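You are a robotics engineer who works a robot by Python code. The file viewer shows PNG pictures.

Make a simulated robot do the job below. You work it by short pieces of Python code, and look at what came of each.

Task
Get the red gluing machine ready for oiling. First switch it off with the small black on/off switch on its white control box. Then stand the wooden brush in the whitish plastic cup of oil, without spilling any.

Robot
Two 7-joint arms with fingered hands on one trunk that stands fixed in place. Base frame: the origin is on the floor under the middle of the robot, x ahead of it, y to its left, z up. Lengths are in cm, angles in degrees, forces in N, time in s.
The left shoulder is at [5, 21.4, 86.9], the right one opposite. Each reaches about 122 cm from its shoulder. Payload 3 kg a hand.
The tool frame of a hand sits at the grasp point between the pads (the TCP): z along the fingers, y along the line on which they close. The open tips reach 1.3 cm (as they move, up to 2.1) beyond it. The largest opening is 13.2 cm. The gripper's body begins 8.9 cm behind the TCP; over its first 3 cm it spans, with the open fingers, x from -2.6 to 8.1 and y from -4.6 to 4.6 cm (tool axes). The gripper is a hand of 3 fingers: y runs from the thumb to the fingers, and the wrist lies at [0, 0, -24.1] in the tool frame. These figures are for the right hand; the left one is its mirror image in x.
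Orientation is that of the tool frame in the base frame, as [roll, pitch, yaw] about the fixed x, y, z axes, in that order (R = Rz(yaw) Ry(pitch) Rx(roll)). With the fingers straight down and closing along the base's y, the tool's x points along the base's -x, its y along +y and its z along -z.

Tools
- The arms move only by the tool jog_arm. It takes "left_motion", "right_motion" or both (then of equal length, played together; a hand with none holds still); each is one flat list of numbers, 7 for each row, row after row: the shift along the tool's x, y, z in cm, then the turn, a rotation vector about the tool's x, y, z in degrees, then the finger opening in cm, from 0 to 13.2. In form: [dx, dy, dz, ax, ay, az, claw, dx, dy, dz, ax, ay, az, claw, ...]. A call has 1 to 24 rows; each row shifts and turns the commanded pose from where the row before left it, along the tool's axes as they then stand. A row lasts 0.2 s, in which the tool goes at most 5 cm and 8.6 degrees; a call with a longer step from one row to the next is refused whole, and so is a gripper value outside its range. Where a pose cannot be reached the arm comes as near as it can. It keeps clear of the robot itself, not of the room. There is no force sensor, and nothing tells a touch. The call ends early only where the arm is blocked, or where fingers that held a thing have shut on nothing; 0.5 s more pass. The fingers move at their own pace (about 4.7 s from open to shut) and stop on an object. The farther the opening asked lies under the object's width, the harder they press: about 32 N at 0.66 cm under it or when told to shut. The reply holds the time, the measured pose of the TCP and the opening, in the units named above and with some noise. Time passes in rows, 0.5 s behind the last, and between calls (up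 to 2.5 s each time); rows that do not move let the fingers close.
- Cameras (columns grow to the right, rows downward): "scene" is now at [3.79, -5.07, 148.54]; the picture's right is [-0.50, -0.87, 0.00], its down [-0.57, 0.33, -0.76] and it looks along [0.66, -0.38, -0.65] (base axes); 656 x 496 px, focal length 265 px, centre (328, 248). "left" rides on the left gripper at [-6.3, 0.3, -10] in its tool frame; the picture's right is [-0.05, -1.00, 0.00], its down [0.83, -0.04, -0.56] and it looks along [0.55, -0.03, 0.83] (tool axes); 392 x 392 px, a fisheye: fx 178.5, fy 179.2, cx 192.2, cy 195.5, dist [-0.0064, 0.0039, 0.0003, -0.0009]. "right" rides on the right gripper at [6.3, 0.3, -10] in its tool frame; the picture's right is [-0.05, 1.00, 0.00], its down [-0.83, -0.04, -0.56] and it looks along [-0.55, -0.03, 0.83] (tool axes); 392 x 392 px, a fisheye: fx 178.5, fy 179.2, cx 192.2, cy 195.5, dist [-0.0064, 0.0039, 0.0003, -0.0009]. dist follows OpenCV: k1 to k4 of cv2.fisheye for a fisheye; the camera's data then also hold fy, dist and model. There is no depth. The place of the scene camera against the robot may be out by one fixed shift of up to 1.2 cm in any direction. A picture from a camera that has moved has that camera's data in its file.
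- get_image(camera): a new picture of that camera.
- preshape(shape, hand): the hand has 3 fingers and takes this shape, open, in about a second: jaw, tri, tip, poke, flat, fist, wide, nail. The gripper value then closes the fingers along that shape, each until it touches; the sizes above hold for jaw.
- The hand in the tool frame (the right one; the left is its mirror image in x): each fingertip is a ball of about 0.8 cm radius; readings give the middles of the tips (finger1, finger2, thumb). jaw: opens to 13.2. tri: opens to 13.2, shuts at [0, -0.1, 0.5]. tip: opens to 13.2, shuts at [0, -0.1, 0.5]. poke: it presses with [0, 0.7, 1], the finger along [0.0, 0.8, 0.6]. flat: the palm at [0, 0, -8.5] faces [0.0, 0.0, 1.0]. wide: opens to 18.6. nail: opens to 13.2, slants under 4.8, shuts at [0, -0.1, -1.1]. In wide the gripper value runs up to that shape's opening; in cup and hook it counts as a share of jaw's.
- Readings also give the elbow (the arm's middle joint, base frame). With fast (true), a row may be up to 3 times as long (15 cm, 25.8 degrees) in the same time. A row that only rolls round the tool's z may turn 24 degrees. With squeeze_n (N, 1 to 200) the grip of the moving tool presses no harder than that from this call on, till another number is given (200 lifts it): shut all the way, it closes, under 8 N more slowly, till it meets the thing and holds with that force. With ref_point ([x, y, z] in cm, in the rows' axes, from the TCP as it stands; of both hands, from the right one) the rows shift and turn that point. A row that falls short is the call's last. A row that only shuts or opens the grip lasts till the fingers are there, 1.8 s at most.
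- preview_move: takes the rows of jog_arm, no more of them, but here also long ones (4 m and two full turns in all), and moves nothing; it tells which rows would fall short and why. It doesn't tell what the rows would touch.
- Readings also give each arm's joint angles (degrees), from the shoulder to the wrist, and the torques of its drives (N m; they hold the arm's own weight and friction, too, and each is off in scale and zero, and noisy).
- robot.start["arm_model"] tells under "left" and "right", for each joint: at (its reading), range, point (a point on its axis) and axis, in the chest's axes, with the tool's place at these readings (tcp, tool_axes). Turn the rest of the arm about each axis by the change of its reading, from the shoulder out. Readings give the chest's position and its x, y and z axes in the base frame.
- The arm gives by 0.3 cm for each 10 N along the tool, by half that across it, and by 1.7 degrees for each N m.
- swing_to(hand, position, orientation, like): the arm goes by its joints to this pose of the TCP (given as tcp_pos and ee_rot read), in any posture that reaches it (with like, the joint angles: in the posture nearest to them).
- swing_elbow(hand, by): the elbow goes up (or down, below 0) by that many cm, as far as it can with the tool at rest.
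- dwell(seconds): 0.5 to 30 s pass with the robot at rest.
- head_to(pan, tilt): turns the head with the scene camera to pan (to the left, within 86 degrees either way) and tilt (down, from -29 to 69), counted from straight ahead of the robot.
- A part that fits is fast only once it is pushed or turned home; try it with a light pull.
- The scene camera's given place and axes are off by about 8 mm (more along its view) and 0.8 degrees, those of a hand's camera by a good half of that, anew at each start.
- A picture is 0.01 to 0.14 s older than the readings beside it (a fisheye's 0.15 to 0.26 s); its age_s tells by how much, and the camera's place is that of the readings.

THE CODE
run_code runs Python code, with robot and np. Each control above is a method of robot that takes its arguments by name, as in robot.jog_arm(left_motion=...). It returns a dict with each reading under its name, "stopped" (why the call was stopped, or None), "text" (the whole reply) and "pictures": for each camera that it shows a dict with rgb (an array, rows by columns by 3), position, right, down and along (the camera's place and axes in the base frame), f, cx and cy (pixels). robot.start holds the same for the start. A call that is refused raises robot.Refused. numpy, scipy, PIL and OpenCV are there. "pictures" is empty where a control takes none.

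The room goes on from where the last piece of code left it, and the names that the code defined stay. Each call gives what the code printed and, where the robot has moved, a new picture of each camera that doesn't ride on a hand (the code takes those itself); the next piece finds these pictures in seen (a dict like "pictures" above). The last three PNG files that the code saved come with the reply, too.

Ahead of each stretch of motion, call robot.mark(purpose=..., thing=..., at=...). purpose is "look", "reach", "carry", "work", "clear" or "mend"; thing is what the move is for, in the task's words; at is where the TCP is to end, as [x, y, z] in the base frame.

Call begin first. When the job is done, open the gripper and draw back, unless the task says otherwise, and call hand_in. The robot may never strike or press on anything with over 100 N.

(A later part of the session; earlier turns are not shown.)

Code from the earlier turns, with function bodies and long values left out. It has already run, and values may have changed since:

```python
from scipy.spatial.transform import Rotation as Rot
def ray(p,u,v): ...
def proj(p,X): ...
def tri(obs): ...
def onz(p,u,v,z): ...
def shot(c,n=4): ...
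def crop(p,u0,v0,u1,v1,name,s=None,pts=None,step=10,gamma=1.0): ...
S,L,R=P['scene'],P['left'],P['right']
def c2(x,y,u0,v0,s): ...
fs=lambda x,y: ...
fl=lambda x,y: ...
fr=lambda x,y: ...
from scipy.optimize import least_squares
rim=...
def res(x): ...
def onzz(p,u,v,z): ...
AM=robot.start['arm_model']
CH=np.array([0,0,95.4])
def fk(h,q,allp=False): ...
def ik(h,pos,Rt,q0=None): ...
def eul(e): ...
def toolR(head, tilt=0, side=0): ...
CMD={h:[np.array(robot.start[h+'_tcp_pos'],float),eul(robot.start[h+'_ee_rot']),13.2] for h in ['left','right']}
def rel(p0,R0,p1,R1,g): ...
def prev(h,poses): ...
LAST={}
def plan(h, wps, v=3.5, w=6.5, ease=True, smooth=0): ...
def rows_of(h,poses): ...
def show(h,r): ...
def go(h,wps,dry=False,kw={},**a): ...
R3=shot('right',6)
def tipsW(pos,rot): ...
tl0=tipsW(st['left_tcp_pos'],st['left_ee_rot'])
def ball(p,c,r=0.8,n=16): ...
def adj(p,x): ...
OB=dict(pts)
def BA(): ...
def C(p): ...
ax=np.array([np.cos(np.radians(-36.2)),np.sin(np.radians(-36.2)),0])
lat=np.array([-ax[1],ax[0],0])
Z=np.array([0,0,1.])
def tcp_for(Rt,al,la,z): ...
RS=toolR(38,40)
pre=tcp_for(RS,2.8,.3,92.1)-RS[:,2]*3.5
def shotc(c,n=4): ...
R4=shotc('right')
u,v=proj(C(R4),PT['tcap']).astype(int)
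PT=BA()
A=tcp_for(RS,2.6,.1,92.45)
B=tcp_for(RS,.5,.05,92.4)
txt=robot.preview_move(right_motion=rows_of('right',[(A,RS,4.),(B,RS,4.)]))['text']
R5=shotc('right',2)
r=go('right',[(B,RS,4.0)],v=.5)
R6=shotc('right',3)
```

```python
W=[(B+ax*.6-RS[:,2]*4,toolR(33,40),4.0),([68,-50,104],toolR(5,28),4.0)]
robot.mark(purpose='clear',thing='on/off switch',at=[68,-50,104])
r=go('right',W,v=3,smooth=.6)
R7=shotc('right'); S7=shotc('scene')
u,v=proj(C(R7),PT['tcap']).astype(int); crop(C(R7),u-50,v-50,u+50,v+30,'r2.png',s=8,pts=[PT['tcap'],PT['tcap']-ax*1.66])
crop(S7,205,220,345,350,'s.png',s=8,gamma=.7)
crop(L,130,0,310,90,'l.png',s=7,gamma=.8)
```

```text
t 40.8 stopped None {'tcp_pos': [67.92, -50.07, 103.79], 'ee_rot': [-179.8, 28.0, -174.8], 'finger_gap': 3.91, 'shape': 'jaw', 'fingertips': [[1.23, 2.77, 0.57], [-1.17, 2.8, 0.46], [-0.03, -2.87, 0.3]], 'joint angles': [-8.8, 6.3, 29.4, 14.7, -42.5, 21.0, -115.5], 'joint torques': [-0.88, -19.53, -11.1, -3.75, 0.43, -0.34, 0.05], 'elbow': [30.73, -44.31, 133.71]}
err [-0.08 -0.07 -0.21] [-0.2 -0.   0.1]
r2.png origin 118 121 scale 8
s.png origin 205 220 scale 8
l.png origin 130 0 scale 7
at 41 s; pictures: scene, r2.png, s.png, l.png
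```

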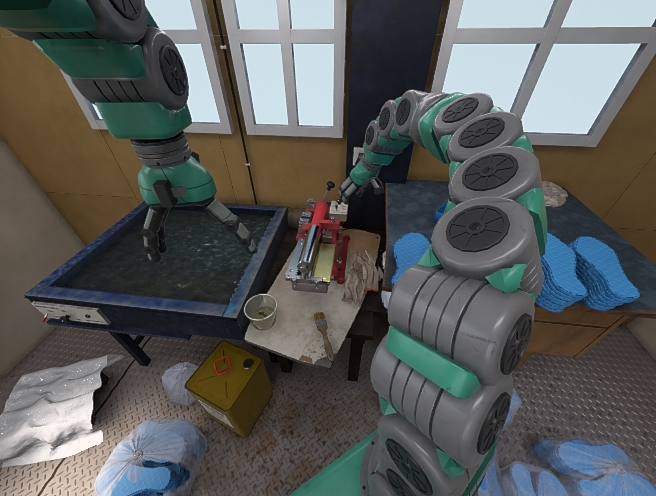

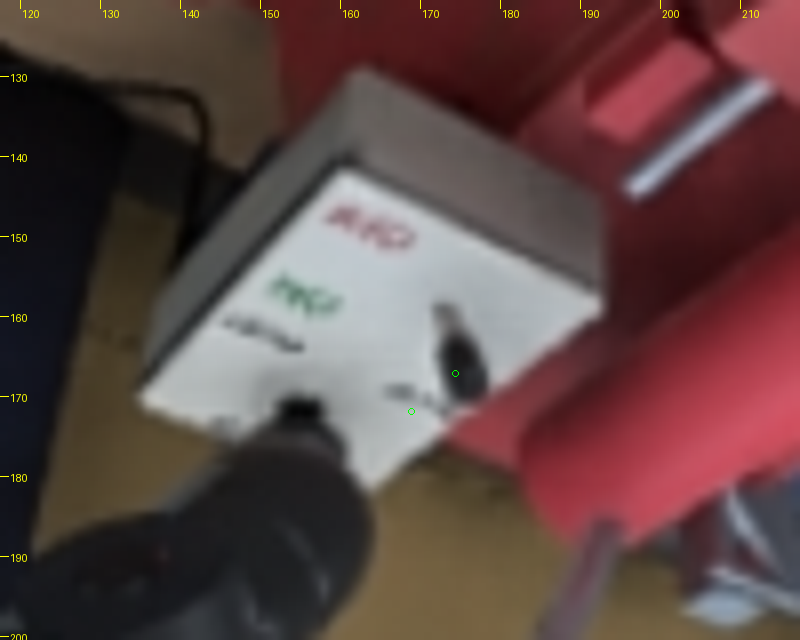

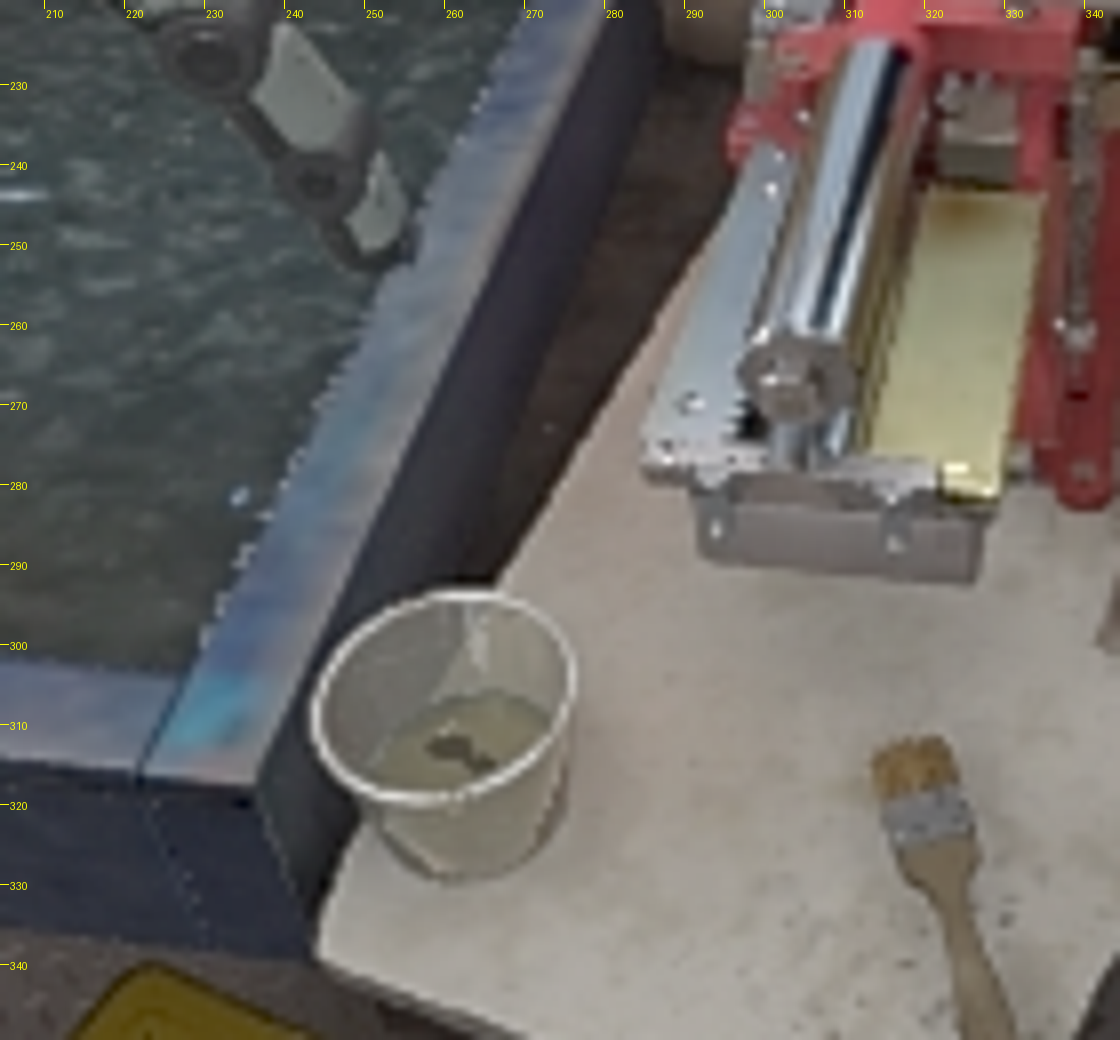

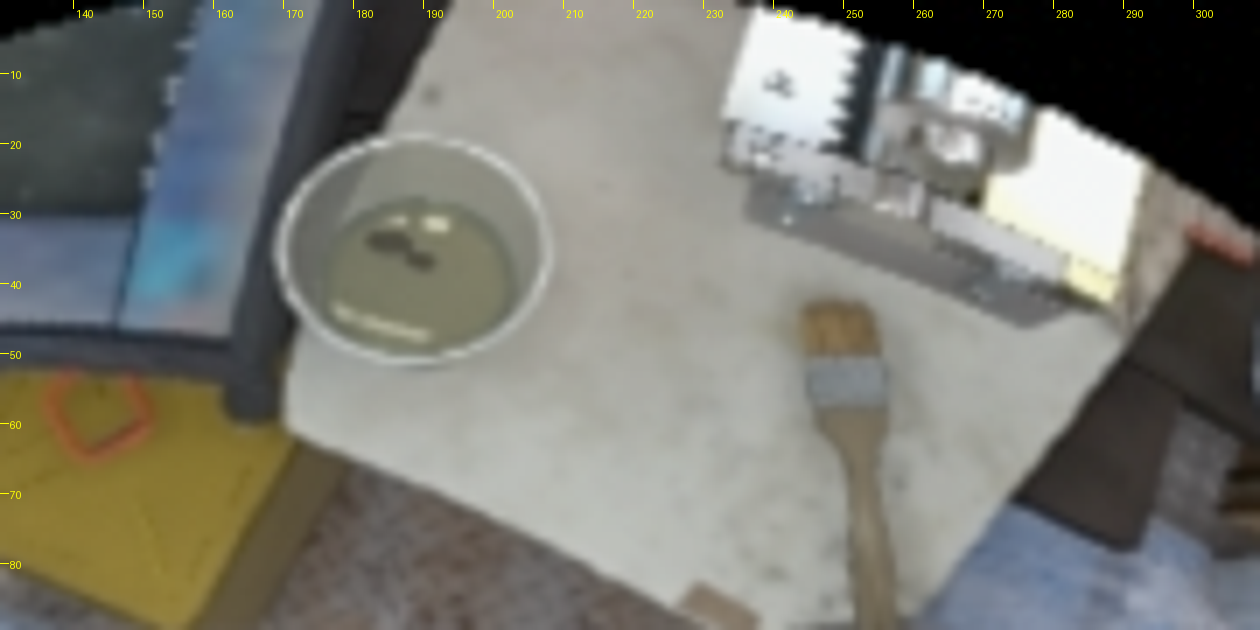

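```python
cS,cL,cR=C(S),C(L),C(R)
for n,o in {'tank corner':[(cS,236,317.5),(cL,162.3,47.5),(cR,348,112)],'tank joint':[(cS,221.5,316),(cL,146.3,46.3)],'tray bl':[(cS,292,289.5),(cL,236,31)],'tray br':[(cS,326.3,292.3),(cL,276,46.5),(cR,286.5,106)],'plate l':[(cS,284.5,277),(cL,233,19)],'plate r':[(cS,329,281.5),(cL,288,43),(cR,293,110)],'roller':[(cS,304,266.5),(cL,265.5,20),(cR,332,128)]}.items(): print(n,tri(o))
print('tank far',onz(cS,287,208,77))
rimc=[(C(p),u,v) for p,u,v in rim]
def circ(obs,x0,z=None):
    def res(x): return [np.linalg.norm(onzz(p,u,v,x[2] if z is None else z)[:2]-x[:2])-x[3] for p,u,v in obs]
    f=least_squares(res,x0); print(f.x.round(2),np.round(f.fun,2)); return f.x
cup=circ(rimc,[60,-10,70,6])
bot=[(cS,*c2(x,y,235,280,9)) for x,y in [(160,400),(200,440),(245,452),(300,440),(340,410),(368,355)]]
circ(bot,[64,-12,66,4],z=65.9)
oil=[(cS,*c2(x,y,235,280,9)) for x,y in [(170,300),(220,255),(280,238),(340,250)]]+[(cL,*c2(x,y,160,5,8)) for x,y in [(132,280),(160,220),(235,188),(310,212),(345,280),(320,330)]]
circ(oil,[64,-12,68,4])
for n,(x,y) in {'w1':(728,610),'w2':(784,610),'neck1':(728,510),'neck2':(765,510),'f1':(683,396),'f2':(773,396)}.items(): print(n,onz(cL,*c2(x,y,160,5,8),66.5))
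```

```text
tank corner (array([64.66, -4.  , 73.8 ]), [0.09, 0.13, 0.21])
tank joint (array([67.2 , -0.14, 74.18]), [0.1, 0.1])
tray bl (array([ 59.48, -22.52,  81.8 ]), [0.03, 0.03])
tray br (array([ 52.88, -31.36,  81.73]), [0.06, 0.06, 0.05])
plate l (array([ 61.53, -21.47,  86.43]), [0.16, 0.16])
plate r (array([ 52.76, -32.34,  86.47]), [0.04, 0.1, 0.07])
roller (array([ 58.02, -26.5 ,  91.29]), [0.23, 0.38, 0.31])
tank far [113.32 -43.52  77.  ]
[ 64.75 -12.26  74.17   5.29] [-0.05  0.02  0.13  0.05 -0.13 -0.03 -0.09 -0.01  0.09  0.05  0.07  0.06
  0.08 -0.04  0.08 -0.07 -0.07 -0.08  0.07 -0.06 -0.07]
[ 65.08 -12.32  65.44   4.14] [ 0.04 -0.08  0.02  0.05 -0.02 -0.01]
[ 65.09 -12.61  68.22   4.03] [-0.06 -0.08  0.03  0.26  0.14 -0.03 -0.06 -0.13 -0.01 -0.07]
w1 [ 44.72 -25.46  66.5 ]
w2 [ 44.01 -27.89  66.5 ]
neck1 [ 48.88 -27.16  66.5 ]
neck2 [ 48.43 -28.74  66.5 ]
f1 [ 54.19 -27.31  66.5 ]
f2 [ 53.17 -31.14  66.5 ]
at 41 s; pictures: none, as the robot has not moved
```

```python
CUP=np.array([64.85,-12.3,66.2])
def place(hd,tl,Lg=14.0,off=0.0):
    Rt=toolR(hd,tl); h=np.array([np.cos(np.radians(hd)),np.sin(np.radians(hd)),0])
    return CUP+h*off+Rt[:,0]*Lg,Rt
RG=toolR(-15.7,0); GP=np.array([44.2,-26.6,67.])
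base=[([52,-38,104],toolR(-8,12)),([43,-26,95],RG),(GP,RG),([42,-23,78],RG)]
for hd,tl in [(0,-50),(0,-60),(0,-68),(25,-60),(45,-62),(-20,-60)]:
    p,Rt=place(hd,tl); print(hd,tl,p.round(1))
    prev('right',base+[([48,-14,88],toolR(hd,tl/2)),(p+Z*10,Rt),(p,Rt)])
for hd,tl in [(-180,-65),(-170,-65)]:
    p,Rt=place(hd,tl); print(hd,tl,p.round(1))
    prev('right',base+[([43,-17,80],toolR(-90,-10)),([55,-13,88],toolR(-160,-45)),(p+Z*10,Rt),(p,Rt)])
```

```text
0 -50 [ 55.9 -12.3  76.9]
right hand would fall short: row 6, 7 (row 6: joint 6 at its end (1 is at the shoulder); short by 1.7 cm and 6.0 degrees; no clear posture reaches the last pose from here; it does with the tool turned by [10.0, 0.0, -11.0] degrees about the base axes)
right fingertips at the last pose, as now bent (base frame): [[54.6, -9.5, 77.5], [56.1, -9.5, 75.6], [55.5, -15.2, 76.6]]
0 -60 [ 57.8 -12.3  78.3]
right hand would fall short: row 6, 7 (row 6: joint 6 at its end (1 is at the shoulder); short by 4.8 cm and 15.0 degrees; no clear posture reaches the last pose from here; it does with the tool turned by [0.0, -15.0, 0.0] degrees about the base axes)
right fingertips at the last pose, as now bent (base frame): [[56.7, -9.5, 79.1], [57.9, -9.5, 77.0], [57.4, -15.2, 78.1]]
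0 -68 [ 59.6 -12.3  79.2]
right hand would fall short: row 6, 7 (row 6: the arm would meet the other arm; short by 8.0 cm and 23.0 degrees; no clear posture reaches the last pose from here; it does with the tool turned by [8.0, -21.0, -20.0] degrees about the base axes)
right fingertips at the last pose, as now bent (base frame): [[58.6, -9.5, 80.0], [59.5, -9.5, 77.8], [59.2, -15.2, 79.0]]
25 -60 [ 58.5 -15.3  78.3]
right hand would fall short: row 6, 7 (row 6: the arm would meet the other arm; short by 8.2 cm and 23.0 degrees; no clear posture reaches the last pose from here; it does with the tool turned by [19.0, -15.0, -18.0] degrees about the base axes)
right fingertips at the last pose, as now bent (base frame): [[56.3, -13.2, 79.1], [57.4, -12.6, 77.0], [59.3, -18.0, 78.1]]
45 -62 [ 60.2 -16.9  78.6]
right hand would fall short: row 5, 6, 7 (row 5: the arm would meet the other arm; short by 0.6 cm and 2.0 degrees; no clear posture reaches the last pose from here; it does with the tool turned by [-5.0, -5.0, 13.0] degrees about the base axes)
right fingertips at the last pose, as now bent (base frame): [[57.4, -15.7, 79.3], [58.2, -14.9, 77.2], [61.9, -19.2, 78.3]]
-20 -60 [58.3 -9.9 78.3]
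right hand would fall short: row 6, 7 (row 6: joint 6 at its end (1 is at the shoulder); short by 4.2 cm and 12.0 degrees; no clear posture reaches the last pose from here; it does with the tool turned by [1.0, -12.0, -9.0] degrees about the base axes)
right fingertips at the last pose, as now bent (base frame): [[58.2, -6.9, 79.1], [59.3, -7.3, 77.0], [56.9, -12.5, 78.1]]
-180 -65 [ 70.8 -12.3  78.9]
right hand would fall short: row 6, 7, 8 (row 6: joint 4 at its end (1 is at the shoulder); short by 7.6 cm and 40.0 degrees; another posture of the arm reaches the last pose)
right fingertips at the last pose, as now bent (base frame): [[71.7, -15.1, 79.7], [70.6, -15.1, 77.5], [71.0, -9.4, 78.6]]
-170 -65 [ 70.7 -11.3  78.9]
right hand would fall short: row 6, 7, 8 (row 6: joint 4 at its end (1 is at the shoulder); short by 7.6 cm and 40.0 degrees; another posture of the arm reaches the last pose)
right fingertips at the last pose, as now bent (base frame): [[72.0, -13.8, 79.7], [71.0, -14.0, 77.5], [70.5, -8.3, 78.6]]
at 41 s; pictures: scene
```

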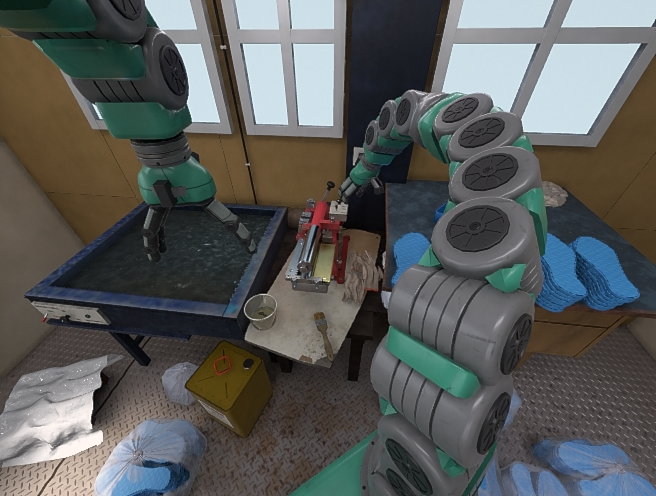

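```python
def rx(a): c,s=np.cos(a),np.sin(a); return np.array([[1,0,0],[0,c,-s],[0,s,c]])
def ry(a): c,s=np.cos(a),np.sin(a); return np.array([[c,0,s],[0,1,0],[-s,0,c]])
def rz(a): c,s=np.cos(a),np.sin(a); return np.array([[c,-s,0],[s,c,0],[0,0,1]])
def fk2(h,q,l):
    sg=-1 if h=='right' else 1; q=np.radians(q)
    p=np.array([5,21.38*sg,86.9]); Rm=rz(sg*q[0]); pts=[p]
    seq=[ry(q[1])]*3+[rx(-sg*q[2])]*2+[ry(q[3])]*4+[rz(sg*q[4])@ry(q[5]),ry(q[5]),ry(q[5]),rz(sg*q[6])]
    for i,J in enumerate(seq):
        p=p+Rm[:,2]*l[i]; pts.append(p); Rm=Rm@J
    return p,Rm@ROFF[h],np.array(pts)
ROFF={'left':np.eye(3),'right':np.eye(3)}
l0=np.array([16,8,8,5,5,8,7,7,7,15,6,6,24.])
for h in ROFF:
    M=fk2(h,AM[h]['at'],l0)[1].T@np.array(AM[h]['tool_axes']).T; print(M.round(2))
data=[([24.5,10.2,14.5,19.5,8.4,13.8,-146.3],[69.01,-56.91,102.04],[180,40,-174.9]),([6.1,23.6,21.1,1.4,27.1,31.5,-171.8],[80.05,-53.55,95.59],[179.8,39.9,-142]),([-8.7,25.8,29.6,-1.4,29.5,33.2,-172.3],[80.02,-50.73,92.76],[179.9,40.1,-142]),([-8.8,6.3,29.4,14.7,-42.5,21,-115.5],[67.92,-50.07,103.79],[-179.8,28,-174.8]),(AM['right']['at'],[46.13,-52.49,110.58],[180,0,152.7])]
import itertools
best=[]
for pos in itertools.combinations(range(9),2):
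    order=[];k=0
    for i in range(9):
        if i in pos: order.append(2)
        else: order.append(1 if k<3 else 3); k+=1
    Ms=[]
    for q,p,e in data:
        q=np.radians(q); Rm=rz(-q[0])
        for o in order: Rm=Rm@(rx(q[2]) if o==2 else ry(q[o]))
        Rm=Rm@rz(-q[4])@ry(3*q[5])@rz(-q[6]); Ms.append(Rm.T@eul(e))
    best.append((np.std(Ms,0).sum().round(3),order,np.mean(Ms,0).round(2).tolist()))
for b in sorted(best)[:3]: print(b)
```

```text
[[-0.11  0.99 -0.12]
 [-0.99 -0.11  0.01]
 [-0.01  0.12  0.99]]
[[-0.47  0.81  0.36]
 [-0.88 -0.47 -0.09]
 [ 0.09 -0.36  0.93]]
(np.float64(3.328), [2, 1, 1, 1, 3, 3, 3, 3, 2], [[-0.58, -0.21, 0.16], [0.04, -0.65, -0.17], [0.22, 0.03, 0.8]])
(np.float64(3.343), [2, 2, 1, 1, 1, 3, 3, 3, 3], [[-0.69, -0.18, 0.12], [-0.01, -0.68, 0.11], [0.06, 0.19, 0.75]])
(np.float64(3.397), [2, 1, 1, 1, 3, 3, 3, 2, 3], [[-0.57, -0.24, 0.15], [0.05, -0.64, -0.15], [0.21, 0.05, 0.78]])
at 41 s; pictures: none, as the robot has not moved
```

```python
def fk2(h,q,l):
    sg=-1 if h=='right' else 1; q=np.radians(q)
    p=np.array([5,21.38*sg,86.9]); Rm=rz(sg*q[0]); pts=[p]
    seq=[ry(q[1])]*3+[rx(-sg*q[2])]*2+[ry(q[3])]*4+[rz(-sg*q[4])@ry(q[5]),ry(q[5]),ry(q[5]),rz(-sg*q[6])]
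    for i,J in enumerate(seq):
        p=p+Rm[:,2]*l[i]; pts.append(p); Rm=Rm@J
    return p,Rm@ROFF[h],np.array(pts)
ROFF={'left':np.eye(3),'right':np.eye(3)}
for h in ROFF:
    M=fk2(h,AM[h]['at'],l0)[1].T@np.array(AM[h]['tool_axes']).T; print(M.round(2)); ROFF[h]=M.round()
def f(l):
    o=[fk2('right',q,l)[0]-p for q,p,e in data]
    for h in AM:
        p,_,P_=fk2(h,AM[h]['at'],l); m=np.array(AM[h]['point'])+CH
        o+=[p-AM[h]['tcp']-CH,P_[1:4].mean(0)-m[1],P_[4:6].mean(0)-m[2],P_[6:10].mean(0)-m[3],P_[10:13].mean(0)-m[5],P_[12]-m[6]]
    return np.r_[np.concatenate(o),(l-l0)*.01]
s=least_squares(f,l0); LL=s.x; print(LL.round(2),np.abs(s.fun).max())
print([np.degrees(Rot.from_matrix(fk2('right',q,LL)[1].T@eul(e)).magnitude()).round(2) for q,p,e in data])
RGs=np.array(AM['right']['range']); SC=np.array([1,3,2,4,1,3,1.])
def ik(h,pos,Rt,q0):
    q0=np.array(q0,float)
    def f(q):
        p,R_,_=fk2(h,q,LL); return np.r_[p-pos,Rot.from_matrix(Rt@R_.T).as_rotvec()*30,(q-q0)*SC*0.003,q[2]*.001]
    s=least_squares(f,np.clip(q0,RGs[:,0]+.1,RGs[:,1]-.1),bounds=(RGs[:,0],RGs[:,1]))
    return s.x.round(1),round(float(np.linalg.norm(s.fun[:6])),2)
q=LAST['right']['right_joint angles']
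for p,Rt in base: q,e=ik('right',np.array(p),Rt,q); print(p,q,e)
qn=[0,20,0,20,0,0,0]
for hd,tl in [(-180,-65),(-150,-65),(150,-65),(120,-65),(90,-65),(75,-60)]:
    p,Rt=place(hd,tl)
    for dz in [10,0]:
        print(hd,tl,dz,[ik('right',p+Z*dz,Rt,[0,20,0,20,a,b,c]) for a,b,c in [(0,-10,90),(-90,20,170),(90,-10,0)]])
```

```text
[[-0. -1.  0.]
 [ 1. -0.  0.]
 [-0.  0.  1.]]
[[ 0. -1. -0.]
 [ 1.  0. -0.]
 [ 0. -0.  1.]]
[  81.65 -184.46  190.36  -58.19   15.6  -142.67  273.54   17.36 -267.77
  157.36    7.04   12.13   20.18] 4.022021575183963
[np.float64(0.2), np.float64(0.2), np.float64(0.38), np.float64(0.09), np.float64(0.02)]
[52, -38, 104] [ -6.5   3.5  25.1  26.9 -61.   19.5 -58.1] 0.01
[43, -26, 95] [-32.9   3.7  36.   30.5 -76.1  24.2 -10.5] 3.6
[ 44.2 -26.6  67. ] [ -27.3   19.5   36.    29.6 -104.    11.7   -4.9] 5.97
[42, -23, 78] [-32.7  13.9  36.   30.1 -87.3  16.6  -9.2] 7.75
-180 -65 10 [(array([ 16.9,  15.2, -36. ,  29.4,  14.2, -13.5, 140.4]), 8.58), (array([ 16.9,  15.2, -36. ,  29.4,  14.2, -13.5, 140.4]), 8.58), (array([ 16.9,  15.2, -36. ,  29.4,  14.3, -13.5, 140.4]), 8.58)]
-180 -65 0 [(array([ 16.1,  20.4, -36. ,  29. ,  34.4, -16.4, 124. ]), 8.35), (array([ 16.1,  20.4, -36. ,  29. ,  34.3, -16.4, 124. ]), 8.35), (array([ 16.1,  20.4, -36. ,  29. ,  34.4, -16.4, 124. ]), 8.35)]
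-150 -65 10 [(array([-28.5,  16.4,  36. ,  29.5, -41.2, -11.1,  51.5]), 6.24), (array([-28.5,  16.4,  36. ,  29.5, -41.3, -11.1,  51.6]), 6.24), (array([ -28.5,   16.4,   36. ,   29.5,  138.7,   11.1, -128.4]), 6.24)]
-150 -65 0 [(array([-28.1,  21.2,  36. ,  29.2, -56. , -15.3,  61.4]), 5.82), (array([-28.1,  21.2,  36. ,  29.2, -56.1, -15.3,  61.4]), 5.82), (array([ -28.1,   21.2,   36. ,   29.2,  123.9,   15.3, -118.6]), 5.82)]
150 -65 10 [(array([  7.6,  17.2, -36. ,  29.6,  69.3, -10. , 115. ]), 2.2), (array([  9.8,  11.7, -36. ,  25.8,   1.7,   1.3, 172. ]), 7.93), (array([  7.5,  17.2, -36. ,  29.6,  69.6, -10. , 114.7]), 2.2)]
150 -65 0 [(array([-64.6,  20.1,  36. ,  30.1,  37. , -32.2,  76. ]), 3.09), (array([ 12. ,  14.1, -36. ,  24.3,   1.1,   2.2, 172. ]), 11.55), (array([  7.6,  21.7, -36. ,  29.3,  75.5, -14.2, 114.6]), 1.64)]
120 -65 10 [(array([-23.9,  22.7,  -6.3,  33.4,  83.1, -20.2, 114.9]), 0.0), (array([  8.9,  10.1, -36. ,  23.3,  13.7,  11.4, 172. ]), 11.01), (array([-22.2,  18.2,  -9.7,  24. , 115.9, -20.9,  56.7]), 0.0)]
120 -65 0 [(array([-39.1,  21.4,   8. ,  23.6,  91.8, -23.8,  67.7]), 0.0), (array([ 1.000e-01,  2.630e+01, -2.520e+01,  3.500e+01,  7.940e+01,
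       -1.750e+01,  1.397e+02]), 0.01), (array([-21.8,  21.5,  -9.9,  23.2, 112.6, -21. ,  64.7]), 0.0)]
90 -65 10 [(array([-24.6,  25. ,  -2.9,  37. ,  90. , -17.3, 140.2]), 1.61), (array([-80.5,  34.9,  36. ,  -4.4, -53.9,  36.8, 172. ]), 3.22), (array([-31.6,  19.7,   0.8,  15.1, 126.4, -33.7,  40.4]), 0.0)]
90 -65 0 [(array([-25.2,  27.7,  -2.4,  37. ,  84.3, -17.6, 150.3]), 1.56), (array([-79.1,  37. ,  36. ,  -3.8, -45.5,  36.2, 172. ]), 5.03), (array([-31.9,  22.8,   1.5,  14.7, 126.5, -32. ,  46. ]), 0.0)]
75 -60 10 [(array([-21.3,  24.5,  -2.5,  37. ,  90.9, -14.2, 144.1]), 4.02), (array([-76.5,  35. ,  36. ,  -5.3, -50.3,  39. , 172. ]), 3.53), (array([-31. ,  20.7,   3.3,  11.8, 132.3, -37.3,  40.3]), 0.0)]
75 -60 0 [(array([-21.8,  27.1,  -2.1,  37. ,  82.9, -14.5, 155.5]), 3.77), (array([-74.9,  37. ,  36. ,  -4.8, -41.6,  39. , 172. ]), 5.72), (array([-30.8,  23.5,   3.5,  11.7, 134.1, -35.1,  45.4]), 0.0)]
at 41 s; pictures: none, as the robot has not moved
```

```python
def f(l):
    o=[fk2('right',q,l)[0]-p for q,p,e in data]
    for h in AM:
        p,_,P_=fk2(h,AM[h]['at'],l); m=np.array(AM[h]['point'])+CH
        o+=[p-AM[h]['tcp']-CH,P_[3]-m[1],P_[5]-m[2],P_[9]-m[3],P_[12]-m[5]]
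    return np.r_[np.concatenate(o),(l-l0)*.01]
s=least_squares(f,l0); LL=s.x; print(LL.round(2),np.abs(s.fun).max())
q=LAST['right']['right_joint angles']
for p,Rt in base: q,e=ik('right',np.array(p),Rt,q); print(p,q,e)
np.set_printoptions(suppress=True)
for hd,tl in [(-180,-65),(-180,-55),(-150,-65),(-150,-55),(150,-65),(120,-65),(90,-65),(75,-60)]:
    p,Rt=place(hd,tl)
    for dz in [10,0]:
        print(hd,tl,dz,[ik('right',p+Z*dz,Rt,[0,20,0,20,a,b,c]) for a,b,c in [(0,-10,90),(-90,20,-90)]])
```

```text
[ 8.1   8.51  7.04  7.43  7.73  7.24  8.41  6.83  7.82 14.05  7.71  7.49
 24.16] 0.14355550299126918
[52, -38, 104] [  1.8   0.9  20.9  24.9 -45.2  22.8 -76.6] 0.0
[43, -26, 95] [ -0.5   0.7  17.5  31.  -40.9  20.3 -52.4] 0.0
[ 44.2 -26.6  67. ] [  5.   13.   21.6  34.5 -99.4  10.9  -8.7] 0.01
[42, -23, 78] [  2.1   6.8  23.6  35.7 -81.2  14.7 -19.1] 0.0
-180 -65 10 [(array([-14.2,  10.2,  -1.8,  35.9,  15.4, -19.5,  91.6]), 0.0), (array([ -14.2,   10.3,   -4.2,   35.9, -164. ,   19.2,  -84.1]), 0.0)]
-180 -65 0 [(array([-14.3,  15.3,  -0.8,  35.5,  14.2, -24.2,  93.3]), 0.0), (array([ -14.3,   15.5,   -7.9,   35.4, -160.6,   23.1,  -75.3]), 0.0)]
-180 -55 10 [(array([-11.5,  10.3,  -3.2,  32.8,  14.9, -12.2,  91. ]), 0.0), (array([ -12.9,   10.3,    2.3,   32.9, -162.5,   12.9, -101. ]), 0.0)]
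-180 -55 0 [(array([-12. ,  14.8,  -1.5,  32.8,  13.4, -16.8,  91.4]), 0.0), (array([  -8.7,   14.9,  -16.1,   32.6, -164. ,   15.2,  -63.9]), 0.24)]
-150 -65 10 [(array([  3.6,  10.9,   3.7,  34.7, -38.3, -18.1,  90.3]), 0.0), (array([ -11.3,    8. ,   30.5,   31.4, -164. ,    5.9, -172. ]), 6.8)]
-150 -65 0 [(array([  4.2,  15.8,   1.4,  34.2, -34.4, -22.5,  85.7]), 0.0), (array([  -1.5,   17. ,  -36. ,   37. , -164. ,   29.9,  -39.6]), 2.6)]
-150 -55 10 [(array([ -1.9,  10.8,   6.2,  32. , -40.1, -11.2,  94.7]), 0.0), (array([ -14.3,    9.4,   29.7,   30. , -164. ,    4.8, -172. ]), 2.32)]
-150 -55 0 [(array([ -0.4,  15.2,   1.9,  32. , -33.5, -16. ,  91.7]), 0.0), (array([ -20.2,   12.5,   31.5,   28.2, -164. ,    4.9, -172. ]), 5.76)]
150 -65 10 [(array([-28. ,  12.1,  -0.1,  31.9,  65.9, -19.1,  73.9]), 0.0), (array([ -25.7,   12.3,   -6.4,   31.8, -108.5,   16.6, -102.2]), 0.0)]
150 -65 0 [(array([-28.5,  16.7,   0.7,  31.4,  59.4, -21.1,  85.4]), 0.0), (array([ -25.1,   16.9,   -7.7,   31.2, -112.8,   18.2,  -89.4]), 0.0)]
120 -65 10 [(array([-40.5,  15.1,  10.7,  24.9,  91.8, -26.3,  54.9]), 0.0), (array([ -31.6,   15.6,   -0.7,   25. ,  -73. ,   23.3, -125.8]), 0.0)]
120 -65 0 [(array([-40.8,  19.2,  10.6,  24.2,  89.5, -24.9,  64. ]), 0.0), (array([ -30.6,   19.5,   -1.7,   24.4,  -75.3,   22.4, -116.1]), 0.0)]
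90 -65 10 [(array([-43.5,  19.8,  11.2,  16. , 115.2, -32.9,  45.1]), 0.0), (array([ -31.4,   19.9,    0.9,   16.6,  -53. ,   32.3, -134.3]), 0.0)]
90 -65 0 [(array([-41.1,  23.4,   9.3,  15.6, 119.4, -30.7,  50.6]), 0.0), (array([ -30.3,   23.3,    0.2,   16.1,  -52. ,   30.6, -128.3]), 0.0)]
75 -60 10 [(array([-39.1,  21.2,  10. ,  12.7, 126.7, -35.6,  44.1]), 0.01), (array([ -28.3,   21.1,    1.6,   13.4,  -44.5,   35.4, -134.4]), 0.0)]
75 -60 0 [(array([-36.1,  24.4,   7.9,  12.6, 131.4, -33.2,  49.3]), 0.01), (array([ -26.9,   24.2,    0.8,   13.1,  -42.4,   33.3, -129. ]), 0.0)]
at 41 s; pictures: none, as the robot has not moved
```

```python
def segd(P_,X):
    best=1e9
    for a,b in zip(P_[:-1],P_[1:]):
        t=np.clip((X-a)@(b-a)/((b-a)@(b-a)),0,1); best=min(best,np.linalg.norm(a+t*(b-a)-X))
    return round(best,1)
OBS={'lthumb':tl0[2],'lpalm':np.array([43.6,-3.5,131]),'plateL':np.array([61.5,-21.5,86.4]),'roller':np.array([57,-25,92]),'plateR':np.array([52.8,-32.3,86.5]),'rtable':np.array([39.7,-42,90.7]),'sole':np.array([35,-45,95])}
def carry(hd=-180,tl=-65):
    p,Rt=place(hd,tl)
    return [(GP+Z*4,RG),([45,-24,75],toolR(-45,0)),([48,-19,80],toolR(-95,-6)),([55,-14,85],toolR(-145,-22)),([63,-12.5,88.5],toolR(hd+6,-42)),(p+Z*10.5,Rt),(p,Rt)]
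q=LAST['right']['right_joint angles']
for p,Rt in base[:3]+carry():
    q,e=ik('right',np.array(p),Rt,q); P_=fk2('right',q,LL)[2]; print(np.round(p,1),q,e,{k:segd(P_,X) for k,X in OBS.items()})
p,Rt=place(-180,-65)
for j3 in [0,10,20,30,36]:
    q,e=ik('right',p+Z*10.5,Rt,[-14,10,j3,35,15,-19,91]);P_=fk2('right',q,LL)[2]; print(q,e,{k:segd(P_,X) for k,X in OBS.items()})
for hd,tl in [(-180,-65),(-180,-60),(-170,-62),(-190,-60)]:
    prev('right',base[:3]+carry(hd,tl))
```

```text
[ 52 -38 104] [  1.8   0.9  20.9  24.9 -45.2  22.8 -76.6] 0.0 {'lthumb': np.float64(28.7), 'lpalm': np.float64(33.9), 'plateL': np.float64(25.8), 'roller': np.float64(18.3), 'plateR': np.float64(18.4), 'rtable': np.float64(18.6), 'sole': np.float64(20.5)}
[ 43 -26  95] [ -0.5   0.7  17.5  31.  -40.9  20.3 -52.4] 0.0 {'lthumb': np.float64(16.1), 'lpalm': np.float64(24.1), 'plateL': np.float64(20.9), 'roller': np.float64(14.4), 'plateR': np.float64(14.4), 'rtable': np.float64(16.9), 'sole': np.float64(20.7)}
[ 44.2 -26.6  67. ] [  5.   13.   21.6  34.5 -99.4  10.9  -8.7] 0.01 {'lthumb': np.float64(24.2), 'lpalm': np.float64(34.5), 'plateL': np.float64(18.1), 'roller': np.float64(13.0), 'plateR': np.float64(10.3), 'rtable': np.float64(15.8), 'sole': np.float64(19.1)}
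[ 44.2 -26.6  71. ] [  5.2  10.9  22.2  34.6 -90.4  12.  -16.7] 0.0 {'lthumb': np.float64(22.5), 'lpalm': np.float64(34.5), 'plateL': np.float64(18.0), 'roller': np.float64(12.9), 'plateR': np.float64(10.3), 'rtable': np.float64(16.0), 'sole': np.float64(20.1)}
[ 45 -24  75] [  0.6   9.   21.9  34.1 -79.5  13.    7.5] 0.0 {'lthumb': np.float64(18.7), 'lpalm': np.float64(30.2), 'plateL': np.float64(16.7), 'roller': np.float64(12.0), 'plateR': np.float64(11.3), 'rtable': np.float64(18.7), 'sole': np.float64(23.2)}
[ 48 -19  80] [ -5.2   7.5  21.6  32.  -58.7  13.3  42.7] 0.0 {'lthumb': np.float64(15.9), 'lpalm': np.float64(26.2), 'plateL': np.float64(13.7), 'roller': np.float64(10.3), 'plateR': np.float64(13.5), 'rtable': np.float64(23.3), 'sole': np.float64(27.5)}
[ 55 -14  85] [ -3.6   6.2  11.6  33.2 -35.8   4.2  81.6] 0.0 {'lthumb': np.float64(12.3), 'lpalm': np.float64(22.1), 'plateL': np.float64(10.1), 'roller': np.float64(10.4), 'plateR': np.float64(17.5), 'rtable': np.float64(28.2), 'sole': np.float64(31.2)}
[ 63.  -12.5  88.5] [-10.1   6.1  -2.1  35.1   1.9  -6.8  94.9] 0.0 {'lthumb': np.float64(4.7), 'lpalm': np.float64(14.2), 'plateL': np.float64(9.3), 'roller': np.float64(12.2), 'plateR': np.float64(21.3), 'rtable': np.float64(32.4), 'sole': np.float64(35.0)}
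[ 70.8 -12.3  89.4] [-14.2  10.   -4.3  35.9  16.  -19.   96. ] 0.0 {'lthumb': np.float64(1.5), 'lpalm': np.float64(10.5), 'plateL': np.float64(11.3), 'roller': np.float64(13.1), 'plateR': np.float64(22.4), 'rtable': np.float64(32.3), 'sole': np.float64(35.3)}
[ 70.8 -12.3  78.9] [-14.4  15.4  -4.2  35.5  16.7 -23.7  98.7] 0.0 {'lthumb': np.float64(1.5), 'lpalm': np.float64(11.1), 'plateL': np.float64(9.7), 'roller': np.float64(14.1), 'plateR': np.float64(20.0), 'rtable': np.float64(30.6), 'sole': np.float64(34.3)}
[-14.1  10.   -0.8  35.9  15.2 -19.4  89.5] 0.0 {'lthumb': np.float64(2.4), 'lpalm': np.float64(11.6), 'plateL': np.float64(11.2), 'roller': np.float64(13.1), 'plateR': np.float64(22.3), 'rtable': np.float64(32.3), 'sole': np.float64(35.1)}
[-14.    9.9   4.5  35.9  13.7 -20.1  80. ] 0.0 {'lthumb': np.float64(4.5), 'lpalm': np.float64(14.1), 'plateL': np.float64(11.4), 'roller': np.float64(13.2), 'plateR': np.float64(22.5), 'rtable': np.float64(32.3), 'sole': np.float64(34.8)}
[-13.7   9.9   9.8  36.   11.7 -20.8  70.6] 0.0 {'lthumb': np.float64(6.7), 'lpalm': np.float64(17.2), 'plateL': np.float64(11.3), 'roller': np.float64(13.1), 'plateR': np.float64(22.4), 'rtable': np.float64(32.1), 'sole': np.float64(34.3)}
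[-13.4   9.9  15.1  36.1   9.4 -21.4  61.2] 0.0 {'lthumb': np.float64(8.7), 'lpalm': np.float64(20.4), 'plateL': np.float64(11.3), 'roller': np.float64(13.1), 'plateR': np.float64(22.4), 'rtable': np.float64(31.8), 'sole': np.float64(33.5)}
[-13.2   9.9  18.3  36.2   7.9 -21.8  55.6] 0.0 {'lthumb': np.float64(9.7), 'lpalm': np.float64(22.1), 'plateL': np.float64(11.3), 'roller': np.float64(13.2), 'plateR': np.float64(22.4), 'rtable': np.float64(31.6), 'sole': np.float64(32.7)}
every row is in reach
right fingertips at the last pose, as now bent (base frame): [[71.6, -15.1, 79.7], [70.6, -15.1, 77.5], [71.0, -9.4, 78.7]]
every row is in reach
right fingertips at the last pose, as now bent (base frame): [[72.8, -15.1, 79.1], [71.6, -15.1, 77.0], [72.1, -9.4, 78.1]]
every row is in reach
right fingertips at the last pose, as now bent (base frame): [[72.7, -13.7, 79.3], [71.6, -13.9, 77.2], [71.1, -8.2, 78.3]]
every row is in reach
right fingertips at the last pose, as now bent (base frame): [[72.2, -16.4, 79.1], [71.0, -16.2, 77.0], [72.5, -10.7, 78.1]]
at 41 s; pictures: scene
```

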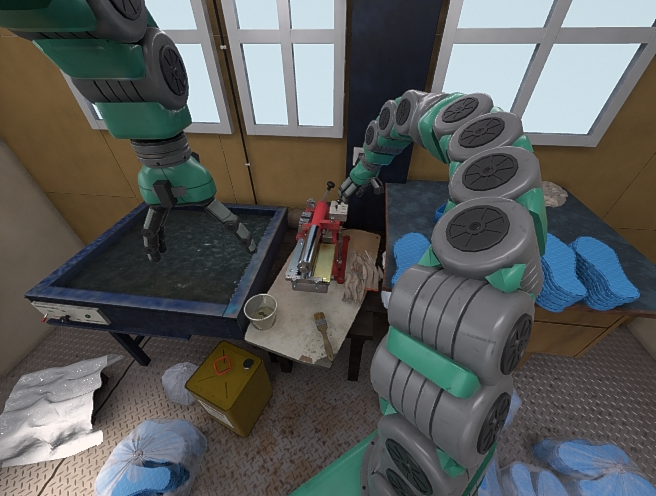

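```python
PRE=np.array([44.2,-26.6,74.])
robot.mark(purpose='reach',thing='wooden brush',at=PRE.tolist())
r=robot.preshape(shape='nail',hand='right'); show('right',r); CMD['right'][2]=r['right_finger_gap']
pr=plan('right',[([52,-38,103],toolR(-8,12),7.0),([44,-27,94],RG,3.8),(PRE,RG,3.8)],v=3.8,smooth=1.8)
n=len(pr); wt=np.sin(np.linspace(0,np.pi,12)[1:-1]); s=np.r_[np.cumsum(wt)/wt.sum(),np.ones(n-10)]
sh=np.array([5,21.38,0]); p0,R0,_=CMD['left']
pl=[(sh+rz(np.radians(25*a))@(p0-sh),rz(np.radians(25*a))@R0,13.2) for a in s]
pr=[(p,Rt,min(g,13.2)) for p,Rt,g in pr]
kw=dict(left_motion=rows_of('left',pl),right_motion=rows_of('right',pr))
txt=robot.preview_move(**kw)['text']; print(n,txt)
assert txt.startswith('every row')
r=robot.jog_arm(**kw); CMD['left']=list(pl[-1]); CMD['right']=list(pr[-1]); LAST['right']=r; show('right',r); show('left',r)
R8=shotc('right'); L8=shotc('left'); S8=shotc('scene')
crop(C(R8),0,0,392,392,'r.png',s=3,step=20,pts=[PT[k] for k in ['ferrule','bristle end','hole','end','tape1','tape2']])
crop(C(L8),0,0,392,392,'l.png',s=3,step=20)
```

```text
t 41.7 stopped None {'tcp_pos': [67.91, -50.08, 103.79], 'ee_rot': [-179.8, 28.0, -174.8], 'finger_gap': 12.44, 'shape': 'nail', 'fingertips': [[1.29, 7.14, 0.61], [-1.16, 7.18, 0.59], [0.08, -7.24, 0.48]], 'joint angles': [-8.8, 6.3, 29.4, 14.7, -42.5, 21.0, -115.5], 'joint torques': [-1.04, -17.88, -10.95, -3.25, 0.37, -0.26, 0.02], 'elbow': [30.73, -44.31, 133.71]}
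17 every row is in reach
left fingertips at the last pose, as now bent (base frame): [[51.9, 22.6, 118.5], [49.5, 22.7, 118.5], [50.1, 7.7, 118.6]]
right fingertips at the last pose, as now bent (base frame): [[45.0, -19.3, 73.4], [47.3, -19.9, 73.4], [42.1, -33.8, 73.4]]
t 46.2 stopped None {'tcp_pos': [44.09, -26.73, 73.87], 'ee_rot': [179.9, 0.1, 164.6], 'finger_gap': 3.8, 'shape': 'nail', 'fingertips': [[1.19, 2.71, -1.09], [-1.16, 2.68, -1.13], [0.01, -2.9, -1.18]], 'joint angles': [7.2, 9.7, 4.9, 34.6, -35.6, 4.9, -51.9], 'joint torques': [-0.74, -19.94, -0.07, -1.59, 0.05, 0.1, 0.0], 'elbow': [39.08, -28.98, 126.63]}
t 46.2 stopped None {'tcp_pos': [50.41, 15.28, 118.88], 'ee_rot': [-179.9, 0.0, 177.5], 'finger_gap': 13.18, 'shape': 'jaw', 'fingertips': [[-1.2, 7.44, 0.54], [1.19, 7.3, 0.43], [0.01, -7.55, 0.34]], 'joint angles': [-11.8, 3.4, 2.4, 16.5, -4.7, 34.5, 97.4], 'joint torques': [0.5, -12.44, -0.57, -3.38, 0.15, 0.07, 0.07], 'elbow': [25.9, 19.61, 148.78]}
r.png origin 0 0 scale 3
l.png origin 0 0 scale 3
at 46 s; pictures: scene, r.png, l.png
```

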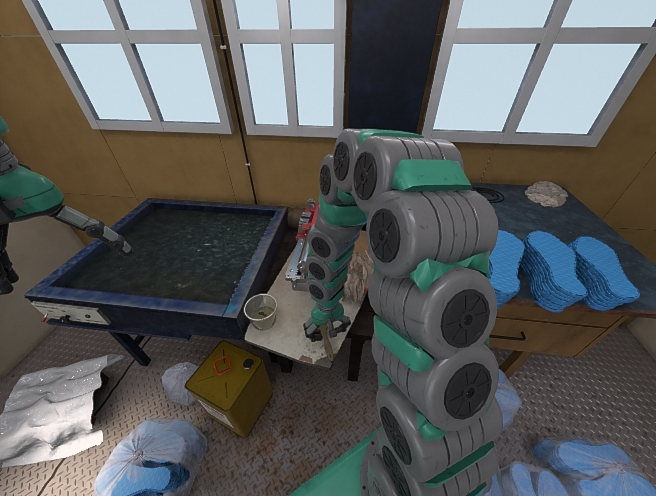

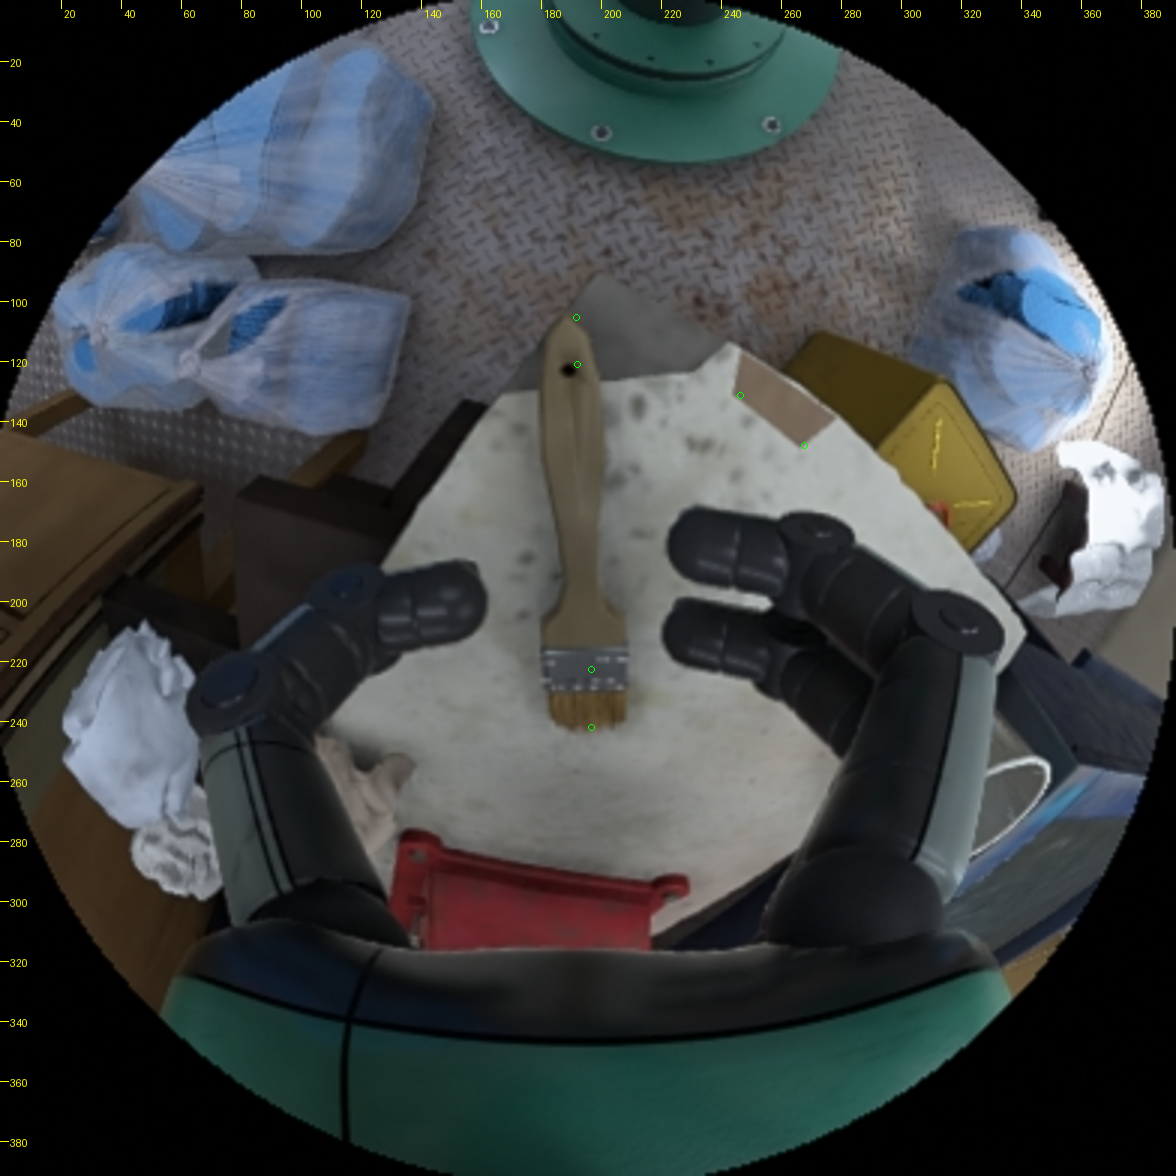

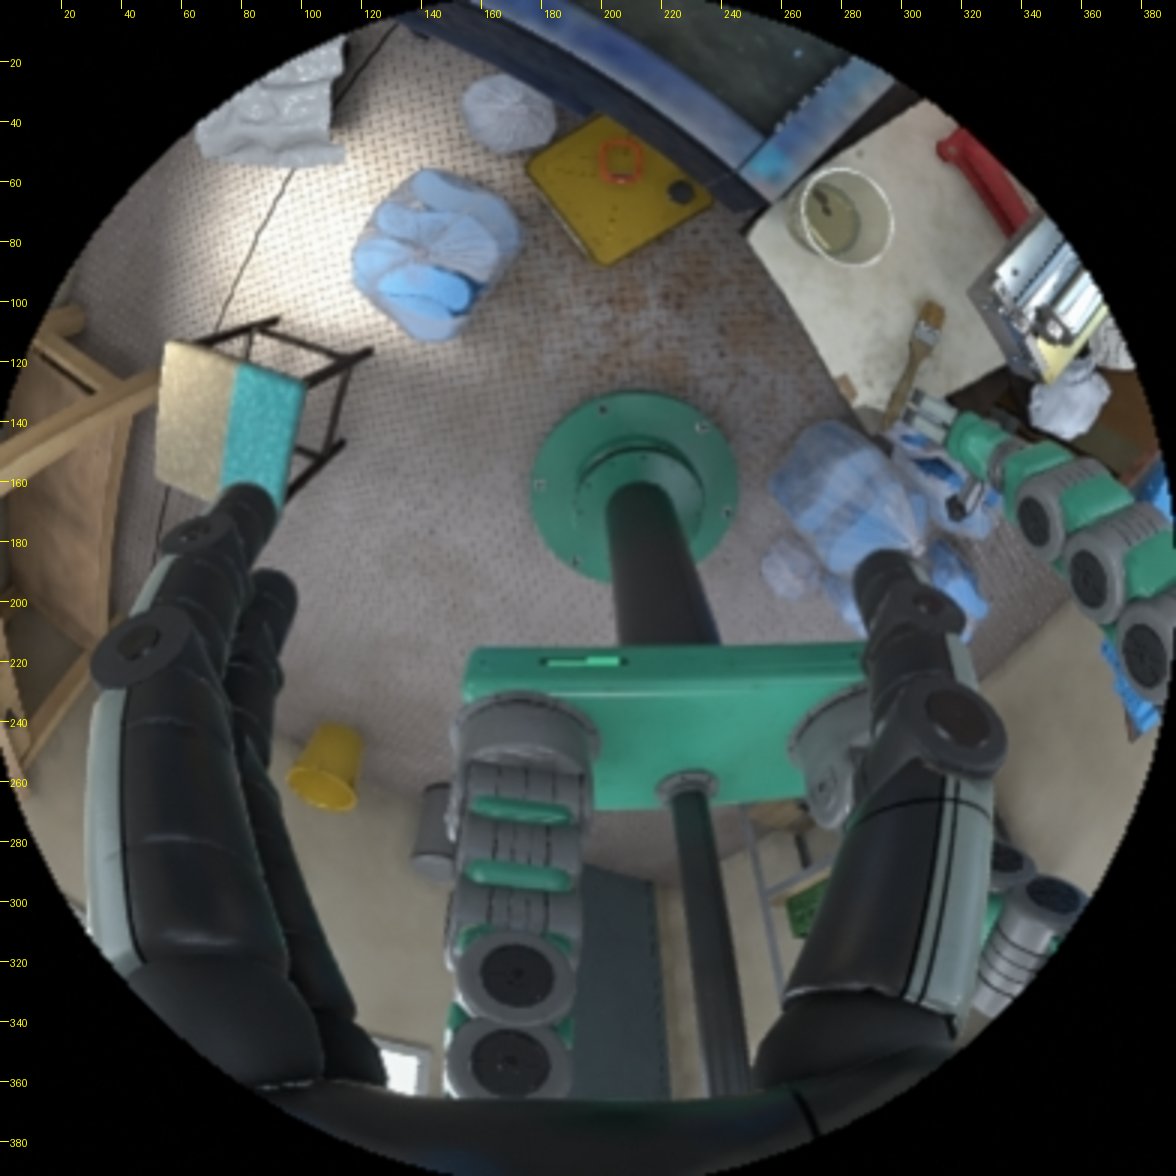

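```python
crop(C(R8),130,90,290,250,'r.png',s=8,gamma=.7)
crop(C(L8),240,40,340,160,'l.png',s=10,gamma=.8)
```

```text
r.png origin 130 90 scale 8
l.png origin 240 40 scale 10
at 46 s; pictures: r.png, l.png
```

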